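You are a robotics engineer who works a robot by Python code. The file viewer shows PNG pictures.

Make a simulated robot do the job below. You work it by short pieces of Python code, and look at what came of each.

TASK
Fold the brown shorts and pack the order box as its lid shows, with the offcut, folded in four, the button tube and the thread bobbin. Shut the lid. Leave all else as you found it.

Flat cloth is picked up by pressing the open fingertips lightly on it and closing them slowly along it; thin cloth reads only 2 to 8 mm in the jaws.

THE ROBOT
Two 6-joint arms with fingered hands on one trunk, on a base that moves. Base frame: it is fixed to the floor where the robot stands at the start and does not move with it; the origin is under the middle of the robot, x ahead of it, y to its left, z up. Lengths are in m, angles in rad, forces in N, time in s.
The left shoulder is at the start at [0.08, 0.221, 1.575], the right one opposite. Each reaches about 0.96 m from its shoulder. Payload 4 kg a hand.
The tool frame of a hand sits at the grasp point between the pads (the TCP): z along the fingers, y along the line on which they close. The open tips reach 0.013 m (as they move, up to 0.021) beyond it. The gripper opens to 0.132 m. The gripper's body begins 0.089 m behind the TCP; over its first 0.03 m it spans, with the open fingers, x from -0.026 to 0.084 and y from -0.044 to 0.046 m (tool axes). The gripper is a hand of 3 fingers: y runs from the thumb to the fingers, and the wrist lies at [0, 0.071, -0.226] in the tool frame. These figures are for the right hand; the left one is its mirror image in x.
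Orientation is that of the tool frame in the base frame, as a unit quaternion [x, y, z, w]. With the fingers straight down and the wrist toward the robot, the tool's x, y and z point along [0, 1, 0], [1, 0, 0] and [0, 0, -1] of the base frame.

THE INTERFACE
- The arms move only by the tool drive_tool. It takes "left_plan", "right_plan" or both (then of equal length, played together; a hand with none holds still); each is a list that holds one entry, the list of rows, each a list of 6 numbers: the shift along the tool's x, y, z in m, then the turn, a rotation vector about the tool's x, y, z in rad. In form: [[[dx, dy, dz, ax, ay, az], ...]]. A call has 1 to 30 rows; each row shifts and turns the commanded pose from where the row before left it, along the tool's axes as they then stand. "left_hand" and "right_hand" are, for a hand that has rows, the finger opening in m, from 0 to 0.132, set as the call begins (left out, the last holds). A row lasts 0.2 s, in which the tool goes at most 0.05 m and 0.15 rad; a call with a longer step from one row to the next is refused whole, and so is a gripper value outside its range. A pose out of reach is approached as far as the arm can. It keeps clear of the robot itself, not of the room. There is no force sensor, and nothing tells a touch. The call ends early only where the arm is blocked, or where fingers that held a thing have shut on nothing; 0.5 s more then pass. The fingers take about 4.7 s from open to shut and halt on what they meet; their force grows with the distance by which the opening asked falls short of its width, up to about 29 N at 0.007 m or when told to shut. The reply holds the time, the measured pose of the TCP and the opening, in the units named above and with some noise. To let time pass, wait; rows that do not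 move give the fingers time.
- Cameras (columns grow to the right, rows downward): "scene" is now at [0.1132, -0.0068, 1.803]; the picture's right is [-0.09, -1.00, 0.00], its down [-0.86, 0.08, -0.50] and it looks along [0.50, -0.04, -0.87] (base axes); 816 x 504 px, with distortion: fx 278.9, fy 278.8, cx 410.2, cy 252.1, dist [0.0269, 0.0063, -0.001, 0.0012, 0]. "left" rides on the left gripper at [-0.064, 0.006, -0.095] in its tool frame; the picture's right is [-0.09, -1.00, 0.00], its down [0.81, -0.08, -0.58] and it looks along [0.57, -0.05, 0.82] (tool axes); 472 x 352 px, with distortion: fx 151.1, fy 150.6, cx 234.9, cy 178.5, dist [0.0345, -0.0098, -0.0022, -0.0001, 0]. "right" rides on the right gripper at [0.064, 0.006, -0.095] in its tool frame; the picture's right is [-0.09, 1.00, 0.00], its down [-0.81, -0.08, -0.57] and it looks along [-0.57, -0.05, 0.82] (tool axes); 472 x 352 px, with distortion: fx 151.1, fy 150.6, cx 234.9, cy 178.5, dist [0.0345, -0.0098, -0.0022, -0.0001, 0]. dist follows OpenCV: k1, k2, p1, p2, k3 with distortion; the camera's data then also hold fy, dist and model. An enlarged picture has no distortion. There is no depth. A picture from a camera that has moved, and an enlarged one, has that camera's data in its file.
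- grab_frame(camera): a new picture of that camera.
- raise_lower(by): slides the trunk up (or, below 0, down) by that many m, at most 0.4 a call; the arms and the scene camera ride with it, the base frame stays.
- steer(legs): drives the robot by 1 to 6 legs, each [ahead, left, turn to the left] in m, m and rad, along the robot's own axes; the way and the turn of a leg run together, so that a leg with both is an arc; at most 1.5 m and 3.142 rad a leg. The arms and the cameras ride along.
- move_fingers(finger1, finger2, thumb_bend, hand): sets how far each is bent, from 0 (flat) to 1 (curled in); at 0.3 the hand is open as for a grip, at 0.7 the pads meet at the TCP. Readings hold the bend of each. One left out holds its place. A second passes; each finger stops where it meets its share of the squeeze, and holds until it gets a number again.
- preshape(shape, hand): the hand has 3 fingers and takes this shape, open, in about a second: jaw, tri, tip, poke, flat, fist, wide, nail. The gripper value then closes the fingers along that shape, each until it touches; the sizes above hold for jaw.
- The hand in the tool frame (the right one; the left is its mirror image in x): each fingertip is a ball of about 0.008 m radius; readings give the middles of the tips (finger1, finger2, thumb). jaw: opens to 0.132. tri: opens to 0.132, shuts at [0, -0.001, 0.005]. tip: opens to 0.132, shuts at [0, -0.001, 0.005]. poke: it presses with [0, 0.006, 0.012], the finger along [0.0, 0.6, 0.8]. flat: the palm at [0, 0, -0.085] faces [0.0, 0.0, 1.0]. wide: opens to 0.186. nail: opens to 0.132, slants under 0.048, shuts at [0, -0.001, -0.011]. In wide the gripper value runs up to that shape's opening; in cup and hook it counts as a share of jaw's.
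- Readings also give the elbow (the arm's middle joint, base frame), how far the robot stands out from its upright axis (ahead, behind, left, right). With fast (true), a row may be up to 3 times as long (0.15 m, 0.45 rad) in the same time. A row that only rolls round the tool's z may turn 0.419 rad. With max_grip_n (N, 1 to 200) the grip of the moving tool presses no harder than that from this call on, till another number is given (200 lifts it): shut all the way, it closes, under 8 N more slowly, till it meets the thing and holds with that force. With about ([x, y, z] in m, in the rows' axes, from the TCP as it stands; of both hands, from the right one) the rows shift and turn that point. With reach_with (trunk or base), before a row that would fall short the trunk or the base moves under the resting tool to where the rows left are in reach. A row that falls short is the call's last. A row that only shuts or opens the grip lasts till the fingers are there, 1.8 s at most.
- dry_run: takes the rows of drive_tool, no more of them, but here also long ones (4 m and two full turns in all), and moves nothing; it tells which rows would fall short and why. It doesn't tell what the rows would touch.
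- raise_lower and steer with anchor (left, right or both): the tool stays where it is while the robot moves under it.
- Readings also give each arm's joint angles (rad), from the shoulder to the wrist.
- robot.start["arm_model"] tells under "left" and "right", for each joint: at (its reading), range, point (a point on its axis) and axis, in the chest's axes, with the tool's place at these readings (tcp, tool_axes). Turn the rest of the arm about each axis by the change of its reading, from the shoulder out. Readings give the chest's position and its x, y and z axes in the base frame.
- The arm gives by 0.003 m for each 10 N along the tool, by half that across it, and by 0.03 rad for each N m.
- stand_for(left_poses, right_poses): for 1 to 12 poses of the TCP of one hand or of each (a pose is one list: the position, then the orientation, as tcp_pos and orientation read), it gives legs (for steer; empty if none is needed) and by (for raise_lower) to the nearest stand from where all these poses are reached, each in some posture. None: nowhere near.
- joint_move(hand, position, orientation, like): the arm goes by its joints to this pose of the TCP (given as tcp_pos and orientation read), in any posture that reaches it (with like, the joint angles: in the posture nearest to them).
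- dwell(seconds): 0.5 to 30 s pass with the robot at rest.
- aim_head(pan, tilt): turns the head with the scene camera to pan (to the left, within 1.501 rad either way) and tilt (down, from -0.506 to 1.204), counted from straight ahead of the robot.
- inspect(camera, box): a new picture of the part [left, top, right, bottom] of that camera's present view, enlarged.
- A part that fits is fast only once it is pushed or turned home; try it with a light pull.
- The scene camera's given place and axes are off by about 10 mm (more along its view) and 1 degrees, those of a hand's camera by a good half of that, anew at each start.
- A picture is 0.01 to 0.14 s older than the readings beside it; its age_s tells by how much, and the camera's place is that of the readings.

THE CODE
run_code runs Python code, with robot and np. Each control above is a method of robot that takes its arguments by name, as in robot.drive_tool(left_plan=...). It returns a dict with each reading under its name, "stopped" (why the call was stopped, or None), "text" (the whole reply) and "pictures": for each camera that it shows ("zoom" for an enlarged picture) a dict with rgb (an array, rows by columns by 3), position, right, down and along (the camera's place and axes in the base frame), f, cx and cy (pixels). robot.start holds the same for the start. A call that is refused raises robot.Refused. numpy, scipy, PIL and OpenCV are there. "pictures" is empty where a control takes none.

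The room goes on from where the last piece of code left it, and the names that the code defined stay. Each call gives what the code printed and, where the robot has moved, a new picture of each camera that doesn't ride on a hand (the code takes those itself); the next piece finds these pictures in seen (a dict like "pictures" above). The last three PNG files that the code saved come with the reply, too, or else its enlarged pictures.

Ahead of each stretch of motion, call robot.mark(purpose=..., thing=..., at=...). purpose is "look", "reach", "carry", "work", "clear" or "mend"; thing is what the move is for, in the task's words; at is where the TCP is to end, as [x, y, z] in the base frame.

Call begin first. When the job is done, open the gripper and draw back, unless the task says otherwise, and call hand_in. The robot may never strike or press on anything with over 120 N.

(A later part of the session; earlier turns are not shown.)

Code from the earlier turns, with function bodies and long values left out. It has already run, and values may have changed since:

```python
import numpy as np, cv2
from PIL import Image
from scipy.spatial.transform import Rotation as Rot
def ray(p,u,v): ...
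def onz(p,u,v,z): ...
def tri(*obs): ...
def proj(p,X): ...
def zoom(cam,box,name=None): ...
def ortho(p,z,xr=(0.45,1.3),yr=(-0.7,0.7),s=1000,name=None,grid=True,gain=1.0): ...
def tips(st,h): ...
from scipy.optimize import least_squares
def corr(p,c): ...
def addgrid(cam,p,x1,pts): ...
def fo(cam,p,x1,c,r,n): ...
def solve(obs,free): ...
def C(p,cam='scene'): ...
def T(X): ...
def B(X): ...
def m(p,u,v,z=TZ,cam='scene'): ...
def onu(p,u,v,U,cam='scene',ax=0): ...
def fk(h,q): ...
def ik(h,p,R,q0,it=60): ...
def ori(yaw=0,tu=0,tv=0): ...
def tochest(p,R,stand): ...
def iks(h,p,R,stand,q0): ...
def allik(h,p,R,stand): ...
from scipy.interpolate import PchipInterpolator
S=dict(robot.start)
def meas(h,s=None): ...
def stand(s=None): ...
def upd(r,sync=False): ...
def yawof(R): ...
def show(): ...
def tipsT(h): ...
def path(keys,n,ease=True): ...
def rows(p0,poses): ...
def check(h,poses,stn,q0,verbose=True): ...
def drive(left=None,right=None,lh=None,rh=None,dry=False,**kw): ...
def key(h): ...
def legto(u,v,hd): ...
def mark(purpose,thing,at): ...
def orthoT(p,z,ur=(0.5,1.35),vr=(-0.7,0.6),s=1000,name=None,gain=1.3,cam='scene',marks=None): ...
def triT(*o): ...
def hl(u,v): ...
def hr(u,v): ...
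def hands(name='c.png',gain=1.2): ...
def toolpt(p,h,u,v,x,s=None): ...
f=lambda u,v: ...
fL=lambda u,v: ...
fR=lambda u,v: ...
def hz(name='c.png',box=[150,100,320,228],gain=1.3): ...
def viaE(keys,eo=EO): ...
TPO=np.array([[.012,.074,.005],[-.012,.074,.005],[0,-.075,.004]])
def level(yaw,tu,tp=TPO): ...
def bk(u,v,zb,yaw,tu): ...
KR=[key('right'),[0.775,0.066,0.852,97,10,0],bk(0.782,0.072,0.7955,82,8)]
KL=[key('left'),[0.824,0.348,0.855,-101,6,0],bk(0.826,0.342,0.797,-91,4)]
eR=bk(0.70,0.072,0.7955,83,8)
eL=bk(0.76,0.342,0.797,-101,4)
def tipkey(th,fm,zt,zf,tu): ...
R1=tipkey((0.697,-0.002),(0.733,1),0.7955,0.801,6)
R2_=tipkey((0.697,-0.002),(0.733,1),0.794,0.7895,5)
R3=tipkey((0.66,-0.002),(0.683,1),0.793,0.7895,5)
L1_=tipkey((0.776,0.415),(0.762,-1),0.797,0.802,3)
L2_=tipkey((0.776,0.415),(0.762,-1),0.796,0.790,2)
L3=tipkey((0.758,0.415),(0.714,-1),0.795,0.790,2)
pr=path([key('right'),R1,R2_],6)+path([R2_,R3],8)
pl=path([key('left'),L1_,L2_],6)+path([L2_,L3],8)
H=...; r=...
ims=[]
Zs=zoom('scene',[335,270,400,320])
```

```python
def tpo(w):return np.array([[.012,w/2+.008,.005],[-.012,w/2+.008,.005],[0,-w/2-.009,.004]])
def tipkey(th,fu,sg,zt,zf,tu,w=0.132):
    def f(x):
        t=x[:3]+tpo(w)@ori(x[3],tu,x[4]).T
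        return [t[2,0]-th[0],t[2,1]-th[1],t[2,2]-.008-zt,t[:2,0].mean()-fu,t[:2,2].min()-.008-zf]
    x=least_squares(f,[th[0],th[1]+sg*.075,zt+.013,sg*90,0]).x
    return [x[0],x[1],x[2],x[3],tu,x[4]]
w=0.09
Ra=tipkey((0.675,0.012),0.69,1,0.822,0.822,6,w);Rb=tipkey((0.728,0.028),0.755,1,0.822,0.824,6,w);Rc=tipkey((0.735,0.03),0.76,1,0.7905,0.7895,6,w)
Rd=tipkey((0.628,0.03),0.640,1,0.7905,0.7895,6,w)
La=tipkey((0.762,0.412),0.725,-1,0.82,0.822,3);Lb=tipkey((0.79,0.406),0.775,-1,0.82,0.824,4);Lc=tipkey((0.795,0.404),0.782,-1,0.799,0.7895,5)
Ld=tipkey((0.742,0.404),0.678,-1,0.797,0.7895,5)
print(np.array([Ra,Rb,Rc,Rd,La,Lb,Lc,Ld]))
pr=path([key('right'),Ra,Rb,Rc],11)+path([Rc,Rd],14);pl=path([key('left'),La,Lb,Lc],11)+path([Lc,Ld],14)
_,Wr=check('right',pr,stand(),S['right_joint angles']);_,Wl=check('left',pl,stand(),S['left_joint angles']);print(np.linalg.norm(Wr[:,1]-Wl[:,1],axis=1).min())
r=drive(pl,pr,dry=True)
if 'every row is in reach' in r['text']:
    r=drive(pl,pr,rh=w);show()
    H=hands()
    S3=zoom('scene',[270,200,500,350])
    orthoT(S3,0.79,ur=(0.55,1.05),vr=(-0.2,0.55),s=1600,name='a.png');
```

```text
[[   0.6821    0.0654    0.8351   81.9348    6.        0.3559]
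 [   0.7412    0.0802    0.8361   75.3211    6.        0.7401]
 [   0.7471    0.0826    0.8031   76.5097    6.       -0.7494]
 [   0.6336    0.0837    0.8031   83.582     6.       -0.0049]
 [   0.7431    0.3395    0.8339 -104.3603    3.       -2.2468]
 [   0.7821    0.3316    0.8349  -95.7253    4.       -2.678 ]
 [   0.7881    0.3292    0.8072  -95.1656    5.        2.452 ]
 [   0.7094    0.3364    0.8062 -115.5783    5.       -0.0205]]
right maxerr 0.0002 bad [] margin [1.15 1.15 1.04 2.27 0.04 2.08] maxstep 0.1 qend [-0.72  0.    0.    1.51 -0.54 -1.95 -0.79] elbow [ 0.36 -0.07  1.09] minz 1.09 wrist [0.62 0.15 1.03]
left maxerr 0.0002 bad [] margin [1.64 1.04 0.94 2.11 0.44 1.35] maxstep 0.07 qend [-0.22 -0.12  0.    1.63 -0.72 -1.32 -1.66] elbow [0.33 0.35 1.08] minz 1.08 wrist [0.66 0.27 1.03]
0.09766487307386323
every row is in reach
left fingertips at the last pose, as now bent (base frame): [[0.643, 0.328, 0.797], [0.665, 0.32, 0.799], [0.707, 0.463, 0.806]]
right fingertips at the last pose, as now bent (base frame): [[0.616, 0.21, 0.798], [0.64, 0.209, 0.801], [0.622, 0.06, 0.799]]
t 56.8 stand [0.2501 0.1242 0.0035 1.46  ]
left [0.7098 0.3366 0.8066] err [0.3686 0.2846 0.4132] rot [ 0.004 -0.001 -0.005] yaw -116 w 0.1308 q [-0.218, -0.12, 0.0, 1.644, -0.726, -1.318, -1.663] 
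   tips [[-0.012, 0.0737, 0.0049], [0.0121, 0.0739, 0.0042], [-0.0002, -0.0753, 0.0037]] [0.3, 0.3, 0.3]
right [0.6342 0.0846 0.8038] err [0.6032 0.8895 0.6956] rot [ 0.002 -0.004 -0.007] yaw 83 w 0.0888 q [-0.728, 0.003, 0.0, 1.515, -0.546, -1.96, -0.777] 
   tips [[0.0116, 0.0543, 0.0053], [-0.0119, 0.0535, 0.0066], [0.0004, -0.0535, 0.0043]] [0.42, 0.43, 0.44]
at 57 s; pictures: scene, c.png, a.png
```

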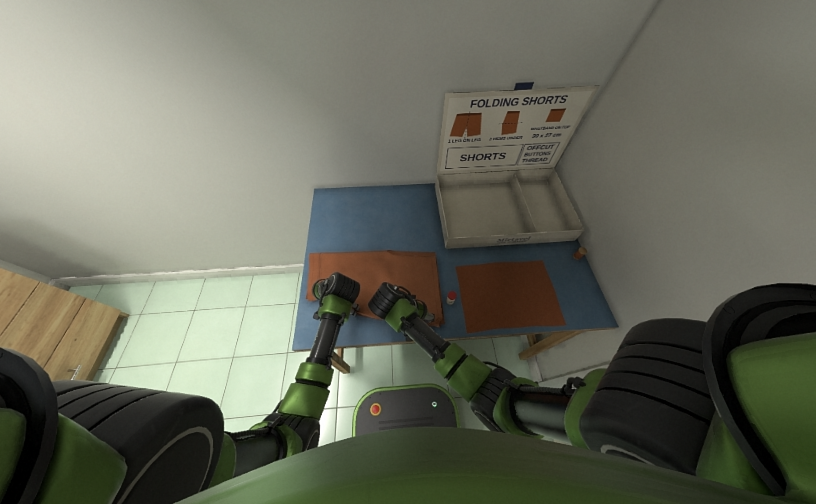

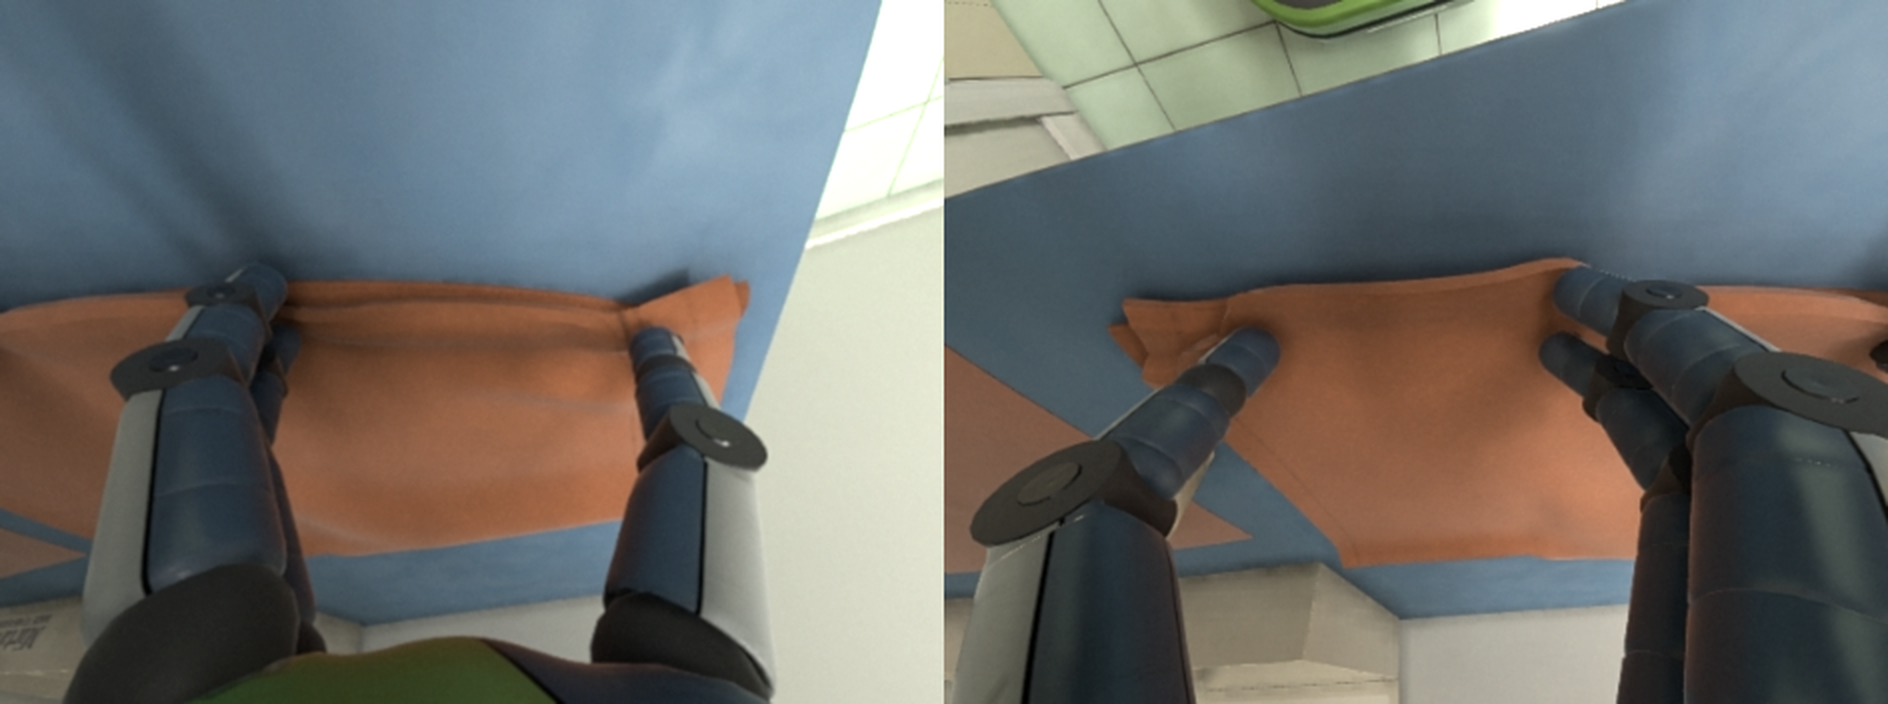

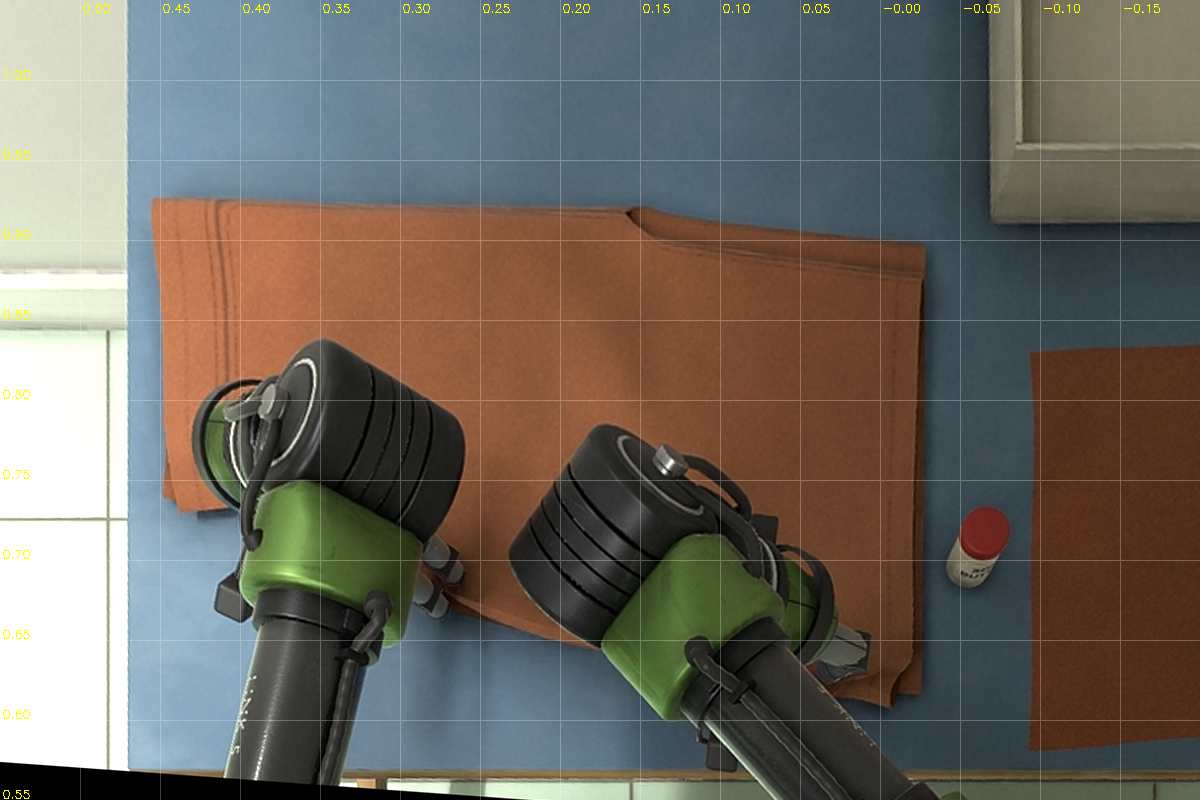

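```python
def body(h,q,stn):
    _,_,Rc,o=tochest(np.zeros(3),np.eye(3),stn);p,R,pts,_=fk(h,q);pts=pts@Rc.T+o;p=Rc@p+o;R=Rc@R
    sg=1 if h=='right' else -1;out=[]
    def seg(a,b,r,n):
        for t in np.linspace(0,1,n):out.append(np.append(a+(b-a)*t,r))
    seg(pts[1],pts[2],.06,8);seg(pts[2],pts[3],.05,3);seg(pts[3],pts[4],.04,7);seg(pts[4],pts[4],.056,1)
    seg(pts[4],p+R@[0,0,-.14],.04,4);seg(p+R@[0,0,-.14],p+R@[0,0,-.105],.045,2)
    seg(p+R@[sg*.066,.006,-.098],p+R@[sg*.066,.006,-.098],.022,1)
    for a in([.012,.055,-.05],[-.012,.055,-.05],[0,-.055,-.05]):seg(p+R@a,p+R@a,.013,1)
    return np.array(out)
def both(pl,pr,stn,ql,qr):
    dm=[];box=[];wall=[];QL=ql;QR=qr
    for a,b in zip(pl,pr):
        ql,_=iks('left',*a,stn,ql);qr,_=iks('right',*b,stn,qr)
        A=body('left',ql,stn);Bq=body('right',qr,stn)
        dm.append((np.linalg.norm(A[:,None,:3]-Bq[None,:,:3],axis=2)-A[:,None,3]-Bq[None,:,3]).min())
        X=np.vstack([A,Bq]);box.append(boxdist(X));wall.append(min((1.277-X[:,0]-X[:,3]).min(),(X[:,1]+0.61-X[:,3]).min()))
    check('left',pl,stn,QL);check('right',pr,stn,QR)
    print('  arm-arm %.3f@%d box %.3f@%d wall %.3f'%(min(dm),np.argmin(dm),min(box),np.argmin(box),min(wall)))
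    return ql,qr
WALLS=[([.917,-.591,.78],[.922,-.071,.853]),([1.245,-.591,.78],[1.25,-.071,.853]),([.917,-.076,.78],[1.25,-.071,.853]),([.917,-.591,.78],[1.25,-.586,.853]),([.917,-.416,.78],[1.25,-.411,.85]),([1.25,-.591,.85],[1.28,-.07,1.0]),([1.26,-.591,1.0],[1.28,-.07,1.19]),([.571,-.602,.75],[1.27,.473,.78])]
def boxdist(X):
    return min((np.linalg.norm(np.maximum(np.maximum(np.array(a)-X[:,:3],X[:,:3]-np.array(b)),0),axis=1)-X[:,3]).min() for a,b in WALLS)
def pair(keys,n,half,ease=True):
    """keys: [u,v,z,rot,tilt]; right hand at +half along the grip line"""
    K=np.array(keys,float);f=PchipInterpolator(np.linspace(0,1,len(K)),K);s=np.arange(1,n+1)/n
    if ease:s=0.5*s+0.5*(3*s*s-2*s**3)
    L=[];R_=[]
    for k in f(s):
        Rz=Rot.from_euler('z',k[3],degrees=True).as_matrix();d=Rz@[1,0,0];hh=k[5] if len(k)>5 else half
        R=Rz@ori(-90,0,k[4])
        L.append((k[:3]-hh*d,R));R_.append((k[:3]+hh*d,R))
    return L,R_
G0=[0.785,0.213,0.795,0,0]
for stn in[(0.41,-0.02,0,1.40),(0.41,0.0,0,1.42),(0.40,-0.03,-0.05,1.42)]:
    print(stn)
    ql=[q for q in allik('left',[0.685,0.213,0.795],ori(-90),stn) if q[5]<0][0];qr=[q for q in allik('right',[0.885,0.213,0.795],ori(-90),stn) if q[5]<0][0];print(ql,qr)
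    L,R_=pair([G0,[0.83,0.2,0.92,-8,0],[0.92,0.14,1.07,-30,8],[1.04,-0.03,1.135,-62,18],[1.15,-0.21,1.135,-88,25],[1.195,-0.243,1.04,-90,25]],30,0.1)
    ql,qr=both(L,R_,stn,ql,qr)
    L,R_=pair([[1.195,-0.243,1.04,-90,25],[1.11,-0.243,0.915,-90,18],[1.005,-0.243,0.825,-90,5]],15,0.1)
    ql,qr=both(L,R_,stn,ql,qr)
```

```text
(0.41, -0.02, 0, 1.4)
[-0.2968 -0.4897  0.      2.0768 -0.677  -1.7772 -1.3553] [-0.7753  0.4918  0.      0.9849  0.5705 -1.0282  2.1607]
left maxerr 0.0244 bad [8, 9, 10, 11, 12] margin [1.3  0.67 0.13 1.91 0.   0.39] maxstep 0.14 qend [-0.56  0.82  0.    0.97 -0.69 -0.86 -2.38] elbow [0.75 0.04 1.17] minz 1.02 wrist [ 1.04 -0.14  1.21]
right maxerr 0.0000 bad [] margin [1.1  1.58 0.68 2.3  0.51 0.  ] maxstep 0.08 qend [ 0.19  0.54  0.    1.47  0.21 -0.9   2.93] elbow [ 0.72 -0.28  1.1 ] minz 1.09 wrist [ 1.04 -0.34  1.21]
  arm-arm 0.045@1 box 0.023@29 wall 0.040
left maxerr 0.0002 bad [] margin [1.18 1.36 0.94 2.15 1.02 0.63] maxstep 0.03 qend [-0.68  0.46  0.    1.1  -0.56 -0.99 -2.28] elbow [0.65 0.07 1.08] minz 1.08 wrist [ 0.91 -0.14  1.04]
right maxerr 0.0002 bad [] margin [1.63 1.29 1.   2.63 1.06 0.08] maxstep 0.04 qend [ 0.24  0.14  0.    1.56  0.21 -0.95  2.85] elbow [ 0.58 -0.26  1.03] minz 1.03 wrist [ 0.91 -0.34  1.04]
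  arm-arm 0.088@11 box 0.016@14 wall 0.046
(0.41, 0.0, 0, 1.42)
[-0.3896 -0.4651  0.      2.0034 -0.6538 -1.7964 -1.2495] [-0.7488  0.4567  0.      0.982   0.5938 -1.0105  2.1106]
left maxerr 0.0220 bad [8, 9, 10, 11, 12] margin [1.27 0.69 0.18 1.9  0.   0.45] maxstep 0.14 qend [-0.59  0.86  0.    0.84 -0.77 -0.81 -2.27] elbow [0.75 0.05 1.21] minz 1.04 wrist [ 1.04 -0.14  1.21]
right maxerr 0.0000 bad [] margin [1.12 1.6  0.69 2.28 0.53 0.05] maxstep 0.09 qend [ 0.22  0.54  0.    1.42  0.27 -0.85  2.87] elbow [ 0.71 -0.27  1.12] minz 1.10 wrist [ 1.04 -0.34  1.21]
  arm-arm 0.041@1 box 0.023@29 wall 0.040
left maxerr 0.0002 bad [] margin [1.15 1.32 0.81 2.08 1.08 0.74] maxstep 0.03 qend [-0.71  0.52  0.    0.94 -0.61 -0.92 -2.19] elbow [0.66 0.08 1.12] minz 1.12 wrist [ 0.91 -0.14  1.04]
right maxerr 0.0002 bad [] margin [1.59 1.3  1.08 2.57 1.11 0.14] maxstep 0.03 qend [ 0.28  0.15  0.    1.49  0.25 -0.9   2.78] elbow [ 0.58 -0.25  1.06] minz 1.06 wrist [ 0.91 -0.34  1.04]
  arm-arm 0.088@14 box 0.016@14 wall 0.046
(0.4, -0.03, -0.05, 1.42)
[-0.1773 -0.4958  0.      2.0216 -0.681  -1.6861 -1.3711] [-0.817   0.6239  0.      0.7     0.6339 -0.9066  2.0473]
left maxerr 0.0002 bad [] margin [1.37 0.66 0.15 1.96 0.01 0.39] maxstep 0.14 qend [-0.5   0.78  0.    0.99 -0.69 -0.83 -2.38] elbow [0.74 0.04 1.18] minz 1.04 wrist [ 1.04 -0.14  1.21]
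right maxerr 0.0023 bad [21, 22] margin [1.05 1.55 0.72 2.25 0.6  0.  ] maxstep 0.09 qend [ 0.11  0.58  0.    1.35  0.19 -0.81  2.94] elbow [ 0.71 -0.29  1.13] minz 1.12 wrist [ 1.04 -0.34  1.21]
  arm-arm 0.045@2 box 0.023@29 wall 0.040
left maxerr 0.0002 bad [] margin [1.25 1.4  0.96 2.15 1.07 0.63] maxstep 0.03 qend [-0.61  0.44  0.    1.08 -0.57 -0.94 -2.27] elbow [0.65 0.07 1.1 ] minz 1.10 wrist [ 0.91 -0.14  1.04]
right maxerr 0.0002 bad [] margin [1.72 1.34 1.13 2.65 1.14 0.07] maxstep 0.03 qend [ 0.15  0.19  0.    1.44  0.18 -0.87  2.88] elbow [ 0.58 -0.28  1.06] minz 1.06 wrist [ 0.91 -0.34  1.04]
  arm-arm 0.088@11 box 0.016@14 wall 0.046
at 57 s; pictures: none, as the robot has not moved
```

```python
stB=(0.42,-0.01,0,1.46)
kr=key('right');kl=key('left')
KR1=[kr,[0.645,0.09,0.84,80,14,0],[0.68,0.115,0.875,68,28,0],[0.71,0.14,0.89,45,35,0]]
KL1=[kl,[0.708,0.34,0.84,-112,5,0],[0.69,0.35,0.875,-105,4,0],[0.665,0.36,0.885,-98,3,0]]
pr1=path(KR1,11);pl1=path(KL1,11)
ql,qr=both(pl1,pr1,stand(),S['left_joint angles'],S['right_joint angles'])
sh=np.array([0.17,-0.134,0,0,0,0])
KR2=[KR1[-1]+sh,[0.895,0.08,0.89,-5,24,0],[0.895,0.17,0.875,-55,10,0],[0.885,0.213,0.84,-90,0,0]]
KL2=[KL1[-1]+sh,[0.76,0.225,0.88,-95,2,0],[0.70,0.218,0.865,-92,1,0],[0.685,0.213,0.84,-90,0,0]]
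ql,qr=both(path(KL2,25),path(KR2,25),stB,ql,qr)
L,R_=pair([[0.785,0.213,0.84,0,0],G0],4,.1);ql,qr=both(L,R_,stB,ql,qr)
L,R_=pair([G0,[0.85,0.19,0.92,-10,0],[0.95,0.12,1.06,-35,10],[1.05,-0.04,1.13,-64,20],[1.15,-0.21,1.135,-88,27],[1.195,-0.243,1.04,-90,27]],30,0.1)
ql,qr=both(L,R_,stB,ql,qr)
L,R_=pair([[1.195,-0.243,1.04,-90,27],[1.11,-0.243,0.915,-90,18],[1.005,-0.243,0.825,-90,5]],15,0.1)
ql,qr=both(L,R_,stB,ql,qr)
r=drive(pl1,pr1,dry=True)
```

```text
left maxerr 0.0002 bad [] margin [1.64 0.98 0.64 2.14 0.31 1.32] maxstep 0.06 qend [-0.18 -0.18  0.    1.92 -0.71 -1.69 -1.63] elbow [0.31 0.35 1.08] minz 1.08 wrist [0.64 0.29 1.11]
right maxerr 0.0002 bad [] margin [1.06 1.12 0.88 2.25 0.   2.22] maxstep 0.12 qend [-0.78  0.06  0.    1.66 -0.41 -1.99  0.03] elbow [ 0.38 -0.05  1.09] minz 1.08 wrist [0.62 0.19 1.1 ]
  arm-arm -0.009@10 box 0.065@0 wall 0.454
left maxerr 0.0002 bad [] margin [1.51 0.65 0.46 2.15 0.22 1.38] maxstep 0.03 qend [-0.36 -0.5   0.    2.04 -0.66 -1.78 -1.27] elbow [0.37 0.26 1.11] minz 1.09 wrist [0.69 0.14 1.07]
right maxerr 0.0002 bad [] margin [1.09 1.23 0.92 2.25 0.   0.85] maxstep 0.12 qend [-0.78  0.45  0.    1.01  0.58 -1.01  2.15] elbow [ 0.64 -0.09  1.14] minz 1.09 wrist [0.88 0.14 1.07]
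  arm-arm -0.015@2 box 0.097@24 wall 0.304
left maxerr 0.0001 bad [] margin [1.51 0.65 0.55 2.21 0.25 1.75] maxstep 0.04 qend [-0.36 -0.48  0.    1.89 -0.65 -1.68 -1.2 ] elbow [0.37 0.26 1.11] minz 1.11 wrist [0.68 0.14 1.02]
right maxerr 0.0000 bad [] margin [1.09 1.61 0.74 2.21 1.02 0.88] maxstep 0.07 qend [-0.78  0.51  0.    0.77  0.65 -0.87  2.02] elbow [ 0.66 -0.08  1.15] minz 1.14 wrist [0.88 0.14 1.02]
  arm-arm 0.046@0 box 0.052@3 wall 0.304
left maxerr 0.0000 bad [] margin [1.27 0.68 0.3  1.98 0.11 0.51] maxstep 0.13 qend [-0.59  0.78  0.    0.86 -0.85 -0.75 -2.18] elbow [0.74 0.05 1.22] minz 1.08 wrist [ 1.03 -0.14  1.21]
right maxerr 0.0000 bad [] margin [1.1  1.53 0.69 2.23 0.69 0.06] maxstep 0.09 qend [ 0.21  0.46  0.    1.41  0.29 -0.74  2.84] elbow [ 0.7  -0.27  1.14] minz 1.13 wrist [ 1.03 -0.34  1.21]
  arm-arm 0.047@2 box 0.026@29 wall 0.043
left maxerr 0.0002 bad [] margin [1.16 1.4  0.79 2.   1.18 0.83] maxstep 0.03 qend [-0.71  0.51  0.    0.84 -0.67 -0.83 -2.1 ] elbow [0.67 0.07 1.15] minz 1.15 wrist [ 0.91 -0.14  1.04]
right maxerr 0.0002 bad [] margin [1.6  1.28 1.16 2.55 1.22 0.17] maxstep 0.03 qend [ 0.27  0.13  0.    1.4   0.26 -0.78  2.76] elbow [ 0.59 -0.25  1.09] minz 1.09 wrist [ 0.91 -0.34  1.04]
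  arm-arm 0.088@14 box 0.016@14 wall 0.048
every row is in reach
left fingertips at the last pose, as now bent (base frame): [[0.617, 0.339, 0.879], [0.641, 0.338, 0.88], [0.638, 0.487, 0.882]]
right fingertips at the last pose, as now bent (base frame): [[0.72, 0.246, 0.904], [0.735, 0.229, 0.913], [0.67, 0.157, 0.866]]
at 57 s; pictures: scene
```

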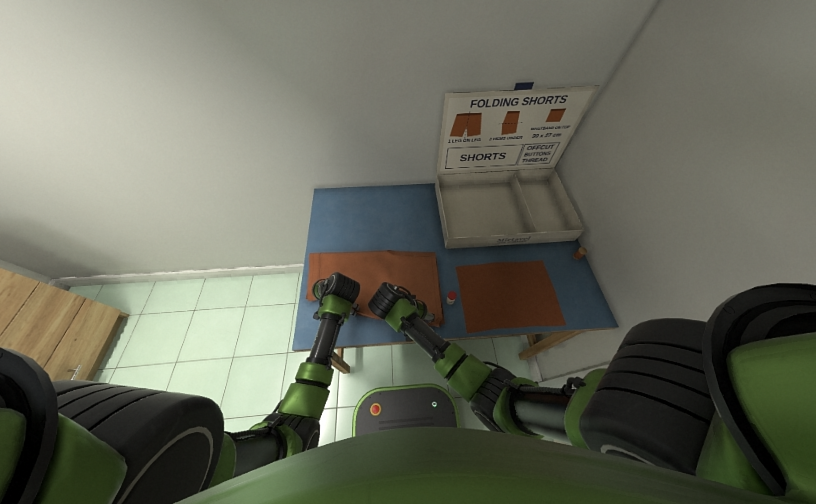

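```python
KR1=[kr,[0.648,0.085,0.84,81,15,0],[0.69,0.085,0.872,70,30,0],[0.735,0.09,0.89,45,36,0]]
KL1=[kl,[0.708,0.345,0.84,-113,5,0],[0.685,0.362,0.872,-108,4,0],[0.655,0.375,0.88,-100,3,0]]
pr1=path(KR1,11);pl1=path(KL1,11)
ql,qr=both(pl1,pr1,stand(),S['left_joint angles'],S['right_joint angles'])
KR2=[KR1[-1]+sh,[0.92,0.03,0.892,-8,28,0],[0.905,0.15,0.878,-58,10,0],[0.885,0.213,0.84,-90,0,0]]
KL2=[KL1[-1]+sh,[0.75,0.235,0.875,-96,2,0],[0.695,0.22,0.862,-92,1,0],[0.685,0.213,0.84,-90,0,0]]
ql,qr=both(path(KL2,25),path(KR2,25),stB,ql,qr)
r=drive(pl1,pr1,dry=True)
```

```text
left maxerr 0.0002 bad [] margin [1.65 0.94 0.62 2.14 0.38 1.26] maxstep 0.05 qend [-0.14 -0.22  0.    1.95 -0.71 -1.63 -1.68] elbow [0.29 0.35 1.09] minz 1.08 wrist [0.63 0.31 1.1 ]
right maxerr 0.0002 bad [] margin [1.1  1.09 0.85 2.21 0.03 2.22] maxstep 0.1 qend [-0.65  0.02  0.    1.7  -0.45 -1.92 -0.09] elbow [ 0.37 -0.07  1.09] minz 1.08 wrist [0.64 0.14 1.1 ]
  arm-arm 0.015@0 box 0.066@0 wall 0.454
left maxerr 0.0002 bad [] margin [1.51 0.64 0.46 2.15 0.22 1.33] maxstep 0.03 qend [-0.36 -0.5   0.    2.04 -0.66 -1.78 -1.27] elbow [0.37 0.26 1.11] minz 1.09 wrist [0.69 0.14 1.07]
right maxerr 0.0002 bad [] margin [1.09 1.18 0.87 2.25 0.06 0.85] maxstep 0.14 qend [-0.78  0.45  0.    1.01  0.58 -1.01  2.15] elbow [ 0.64 -0.09  1.14] minz 1.09 wrist [0.88 0.14 1.07]
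  arm-arm 0.045@24 box 0.077@1 wall 0.301
every row is in reach
left fingertips at the last pose, as now bent (base frame): [[0.604, 0.354, 0.873], [0.627, 0.352, 0.874], [0.629, 0.501, 0.877]]
right fingertips at the last pose, as now bent (base frame): [[0.749, 0.198, 0.904], [0.764, 0.181, 0.913], [0.7, 0.109, 0.865]]
at 57 s; pictures: scene
```

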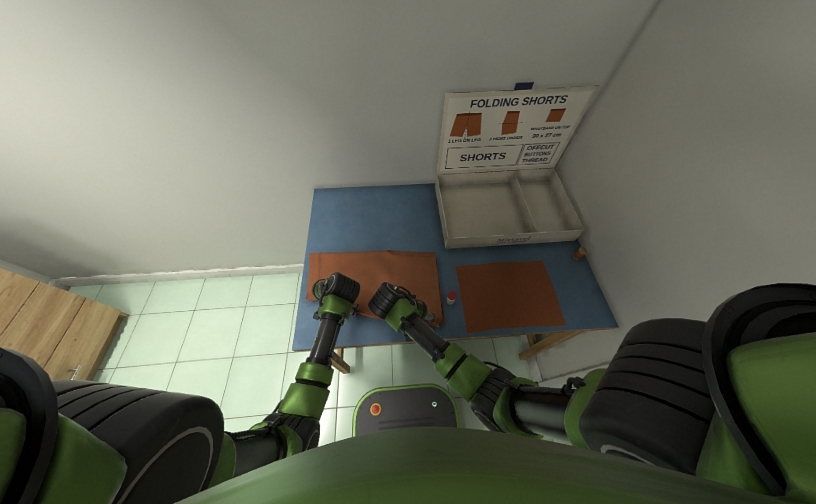

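```python
mark('reach','brown shorts',[0.885,0.213,0.84])
r=drive(pl1,pr1,lh=0.075,rh=0.075);show()
S3=zoom('scene',[270,200,500,350])
a=orthoT(S3,0.79,ur=(0.55,1.0),vr=(-0.2,0.55),s=1400)
if not S['stopped']:
    r=upd(robot.steer(legs=[legto(*stB[:3])]),True);show()
    H=hands()
    S4=zoom('scene',[215,250,445,420])
    b=orthoT(S4,0.79,ur=(0.55,1.0),vr=(-0.2,0.55),s=1400)
    Image.fromarray(np.vstack([a,b])).save('a.png')
```

```text
t 59.7 stand [0.2501 0.1242 0.0035 1.46  ]
left [0.6551 0.3748 0.8802] err [ 0.0879 -0.1865  0.2   ] rot [ 0.005 -0.007 -0.001] yaw -100 w 0.0752 q [-0.134, -0.223, 0.0, 1.96, -0.71, -1.623, -1.676] 
   tips [[-0.0125, 0.0448, 0.0056], [0.0123, 0.0456, 0.005], [0.0002, -0.0459, 0.0038]] [0.48, 0.47, 0.47]
right [0.7356 0.09   0.8903] err [0.5698 0.0162 0.3   ] rot [-0.001  0.    -0.01 ] yaw 50 w 0.0756 q [-0.656, 0.023, 0.0, 1.707, -0.452, -1.934, -0.082] 
   tips [[0.0125, 0.0452, 0.0047], [-0.0122, 0.0457, 0.0048], [0.0006, -0.0465, 0.0047]] [0.48, 0.48, 0.46]
t 62.2 stand [ 0.4224 -0.0108  0.0045  1.46  ]
left [0.8257 0.2413 0.8803] err [0. 0. 0.] rot [0. 0. 0.] yaw -100 w 0.0752 q [-0.134, -0.223, 0.0, 1.96, -0.71, -1.623, -1.676] 
   tips [[-0.0125, 0.0448, 0.0056], [0.0123, 0.0456, 0.005], [0.0002, -0.0459, 0.0038]] [0.48, 0.47, 0.47]
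right [ 0.9055 -0.0435  0.8909] err [0. 0. 0.] rot [0. 0. 0.] yaw 50 w 0.0756 q [-0.658, 0.023, 0.0, 1.709, -0.454, -1.934, -0.084] 
   tips [[0.0125, 0.0452, 0.0047], [-0.0122, 0.0457, 0.0048], [0.0006, -0.0465, 0.0047]] [0.48, 0.48, 0.46]
at 62 s; pictures: scene, c.png, a.png
```

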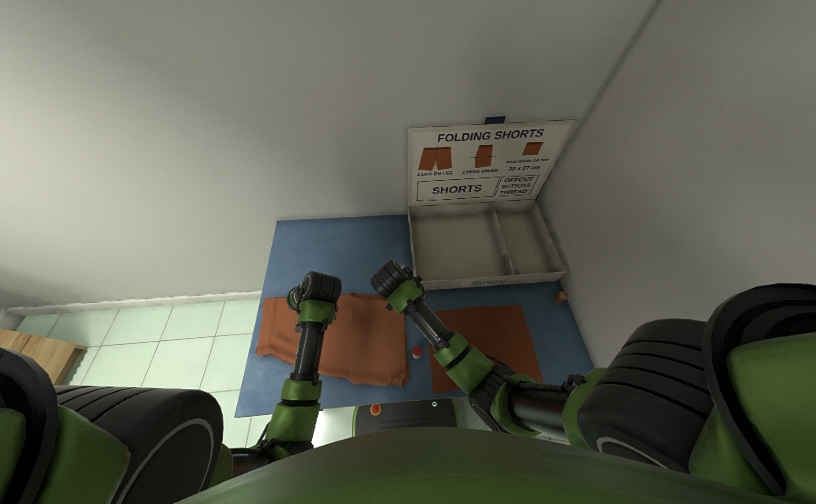

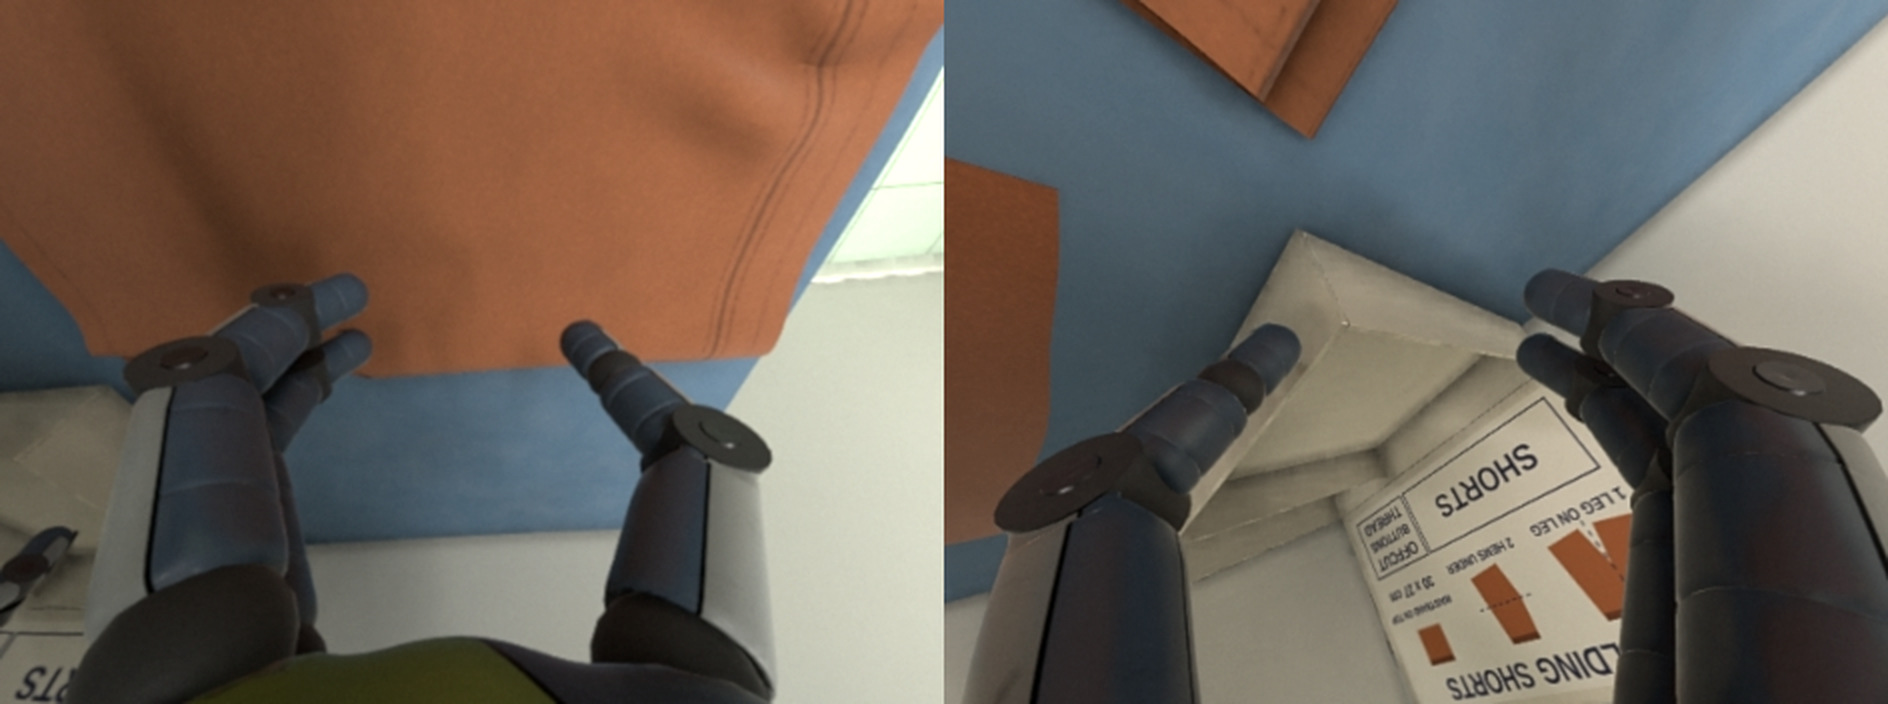

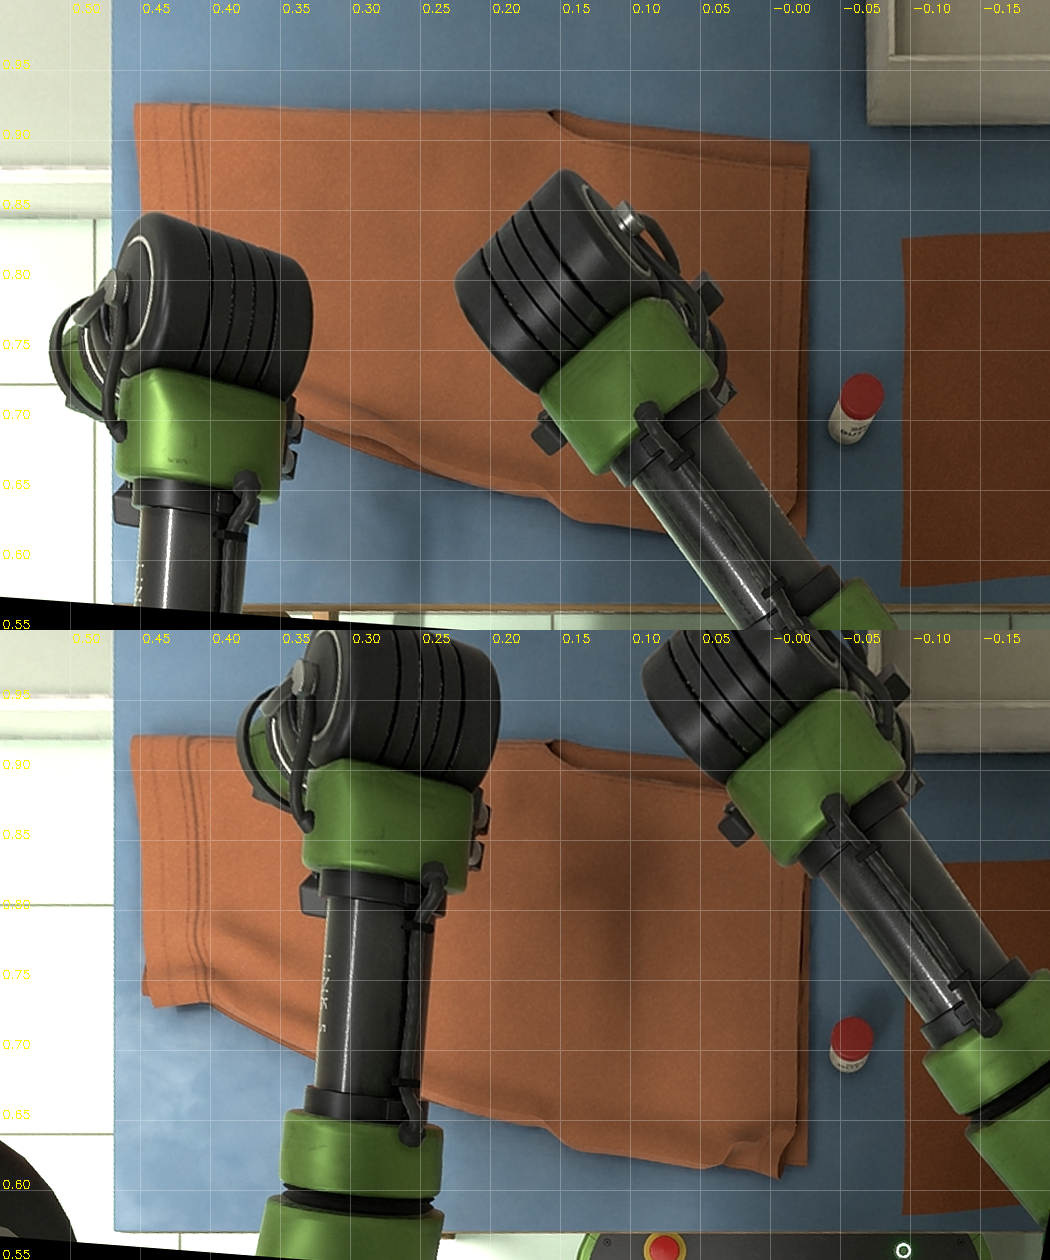

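```python
KR2=[key('right'),[0.92,0.03,0.892,-8,28,0],[0.905,0.15,0.878,-58,10,0],[0.885,0.213,0.838,-90,0,0]]
KL2=[key('left'),[0.75,0.235,0.875,-96,2,0],[0.695,0.22,0.862,-92,1,0],[0.685,0.213,0.838,-90,0,0]]
pl=path(KL2,25)+path([KL2[-1],[0.685,0.213,0.799,-90,0,0]],5);pr=path(KR2,25)+path([KR2[-1],[0.885,0.213,0.799,-90,0,0]],5)
both(pl,pr,stand(),S['left_joint angles'],S['right_joint angles'])
r=drive(pl,pr,dry=True)
if 'every row is in reach' in r['text']:
    mark('reach','brown shorts',[0.885,0.213,0.799])
    r=drive(pl,pr);show();H=hands()
```

```text
left maxerr 0.0002 bad [] margin [1.5  0.64 0.45 2.15 0.23 1.33] maxstep 0.03 qend [-0.37 -0.48  0.    1.91 -0.65 -1.69 -1.2 ] elbow [0.37 0.26 1.11] minz 1.09 wrist [0.68 0.14 1.02]
right maxerr 0.0002 bad [] margin [1.09 1.18 0.78 2.23 0.05 0.85] maxstep 0.14 qend [-0.78  0.49  0.    0.82  0.64 -0.89  2.05] elbow [ 0.66 -0.08  1.15] minz 1.09 wrist [0.88 0.14 1.02]
  arm-arm 0.046@24 box 0.056@29 wall 0.301
every row is in reach
left fingertips at the last pose, as now bent (base frame): [[0.657, 0.222, 0.793], [0.681, 0.223, 0.794], [0.662, 0.313, 0.795]]
right fingertips at the last pose, as now bent (base frame): [[0.881, 0.24, 0.794], [0.857, 0.238, 0.794], [0.861, 0.33, 0.794]]
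t 69.6 stand [ 0.4223 -0.0107  0.0045  1.46  ]
left [0.6852 0.2121 0.7988] err [ 0.2431 -0.8814 -0.2   ] rot [0.002 0.002 0.001] yaw -90 w 0.0736 q [-0.37, -0.482, 0.0, 1.913, -0.649, -1.696, -1.196] 
   tips [[-0.0126, 0.0454, 0.0049], [0.0123, 0.0456, 0.005], [-0.0007, -0.0462, 0.002]] [0.48, 0.47, 0.48]
right [0.8853 0.2133 0.7985] err [ 0.3062  0.3355 -0.5   ] rot [-0.004  0.002  0.005] yaw -90 w 0.0736 q [-0.777, 0.497, 0.0, 0.817, 0.63, -0.894, 2.046] 
   tips [[0.0123, 0.0464, 0.0058], [-0.0122, 0.0457, 0.0048], [-0.0008, -0.0469, 0.0038]] [0.47, 0.47, 0.48]
at 70 s; pictures: scene, c.png
```

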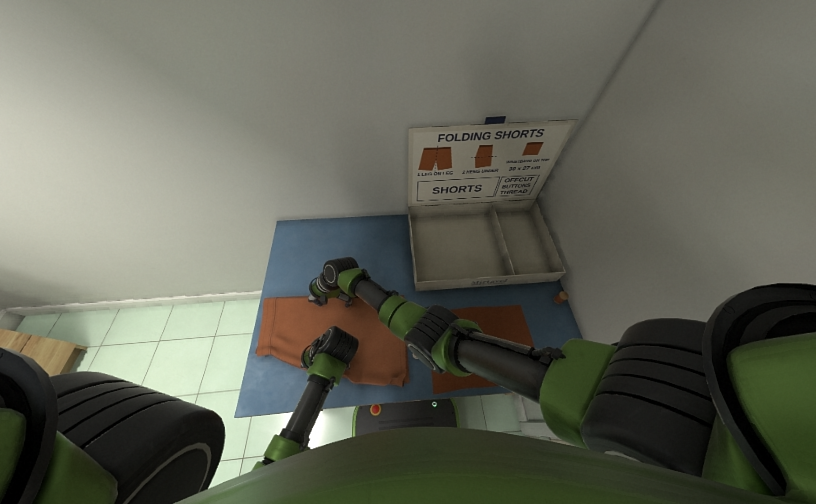

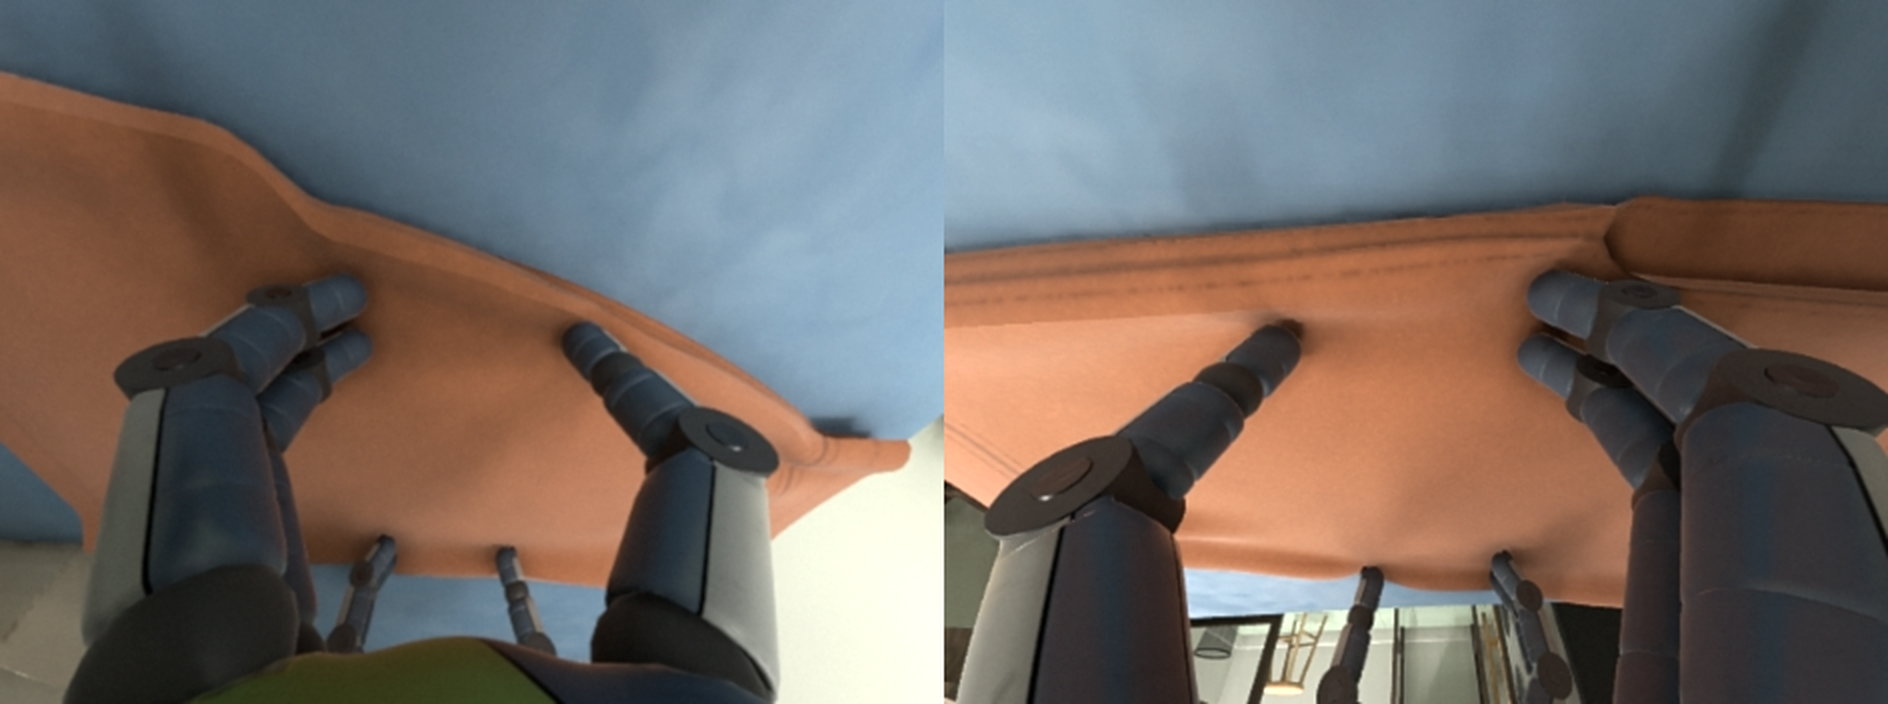

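```python
mark('work','brown shorts',[0.885,0.213,0.793])
r=drive(path([key('left'),[0.685,0.213,0.793,-90,0,0]],2),path([key('right'),[0.885,0.213,0.793,-90,0,0]],2));show()
e=[meas(h)[0][2]-0.793 for h in('left','right')]
if min(e)>0.0012 and max(e)<0.007:
    r=drive(path([key('left'),[0.685,0.213,0.7935,-90,0,0]],14),path([key('right'),[0.885,0.213,0.7935,-90,0,0]],14),lh=0.0,rh=0.0);show();H=hands();hz('b.png')
    S4=zoom('scene',[215,250,445,420])
    orthoT(S4,0.79,ur=(0.55,1.0),vr=(-0.2,0.55),s=1400,name='a.png')
```

```text
t 70.7 stand [ 0.4223 -0.0107  0.0045  1.4603]
left [0.6854 0.2115 0.7968] err [ 0.3935 -1.4957  3.8   ] rot [-0.006  0.    -0.001] yaw -90 w 0.0744 q [-0.361, -0.48, 0.0, 1.906, -0.644, -1.681, -1.199] 
   tips [[-0.0126, 0.0454, 0.0049], [0.0123, 0.0456, 0.005], [0.0003, -0.0471, 0.0036]] [0.48, 0.48, 0.47]
right [0.8855 0.2138 0.7972] err [0.5462 0.8176 4.2   ] rot [-0.004  0.     0.005] yaw -90 w 0.0752 q [-0.777, 0.508, 0.0, 0.794, 0.635, -0.881, 2.035] 
   tips [[0.0123, 0.0464, 0.0058], [-0.0117, 0.0461, 0.0052], [0.0008, -0.0462, 0.0034]] [0.47, 0.47, 0.47]
t 77.6 stand [ 0.4223 -0.0108  0.0045  1.4601]
left [0.6858 0.211  0.796 ] err [ 0.7515 -2.0266  2.5   ] rot [-0.008 -0.002  0.001] yaw -90 w 0.016 q [-0.36, -0.48, 0.0, 1.902, -0.644, -1.679, -1.197] 
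   tips [[-0.0119, 0.0287, 0.004], [0.0121, 0.029, 0.0039], [-0.0003, 0.0087, -0.0024]] [0.57, 0.58, 0.71]
right [0.8851 0.2135 0.7972] err [0.115  0.4515 3.7   ] rot [-0.006  0.002  0.005] yaw -90 w 0.0168 q [-0.777, 0.508, 0.0, 0.794, 0.634, -0.885, 2.039] 
   tips [[0.0127, 0.0243, 0.004], [-0.0115, 0.024, 0.0046], [-0.0004, 0.0061, -0.0025]] [0.6, 0.61, 0.8]
at 78 s; pictures: scene, c.png, b.png, a.png
```

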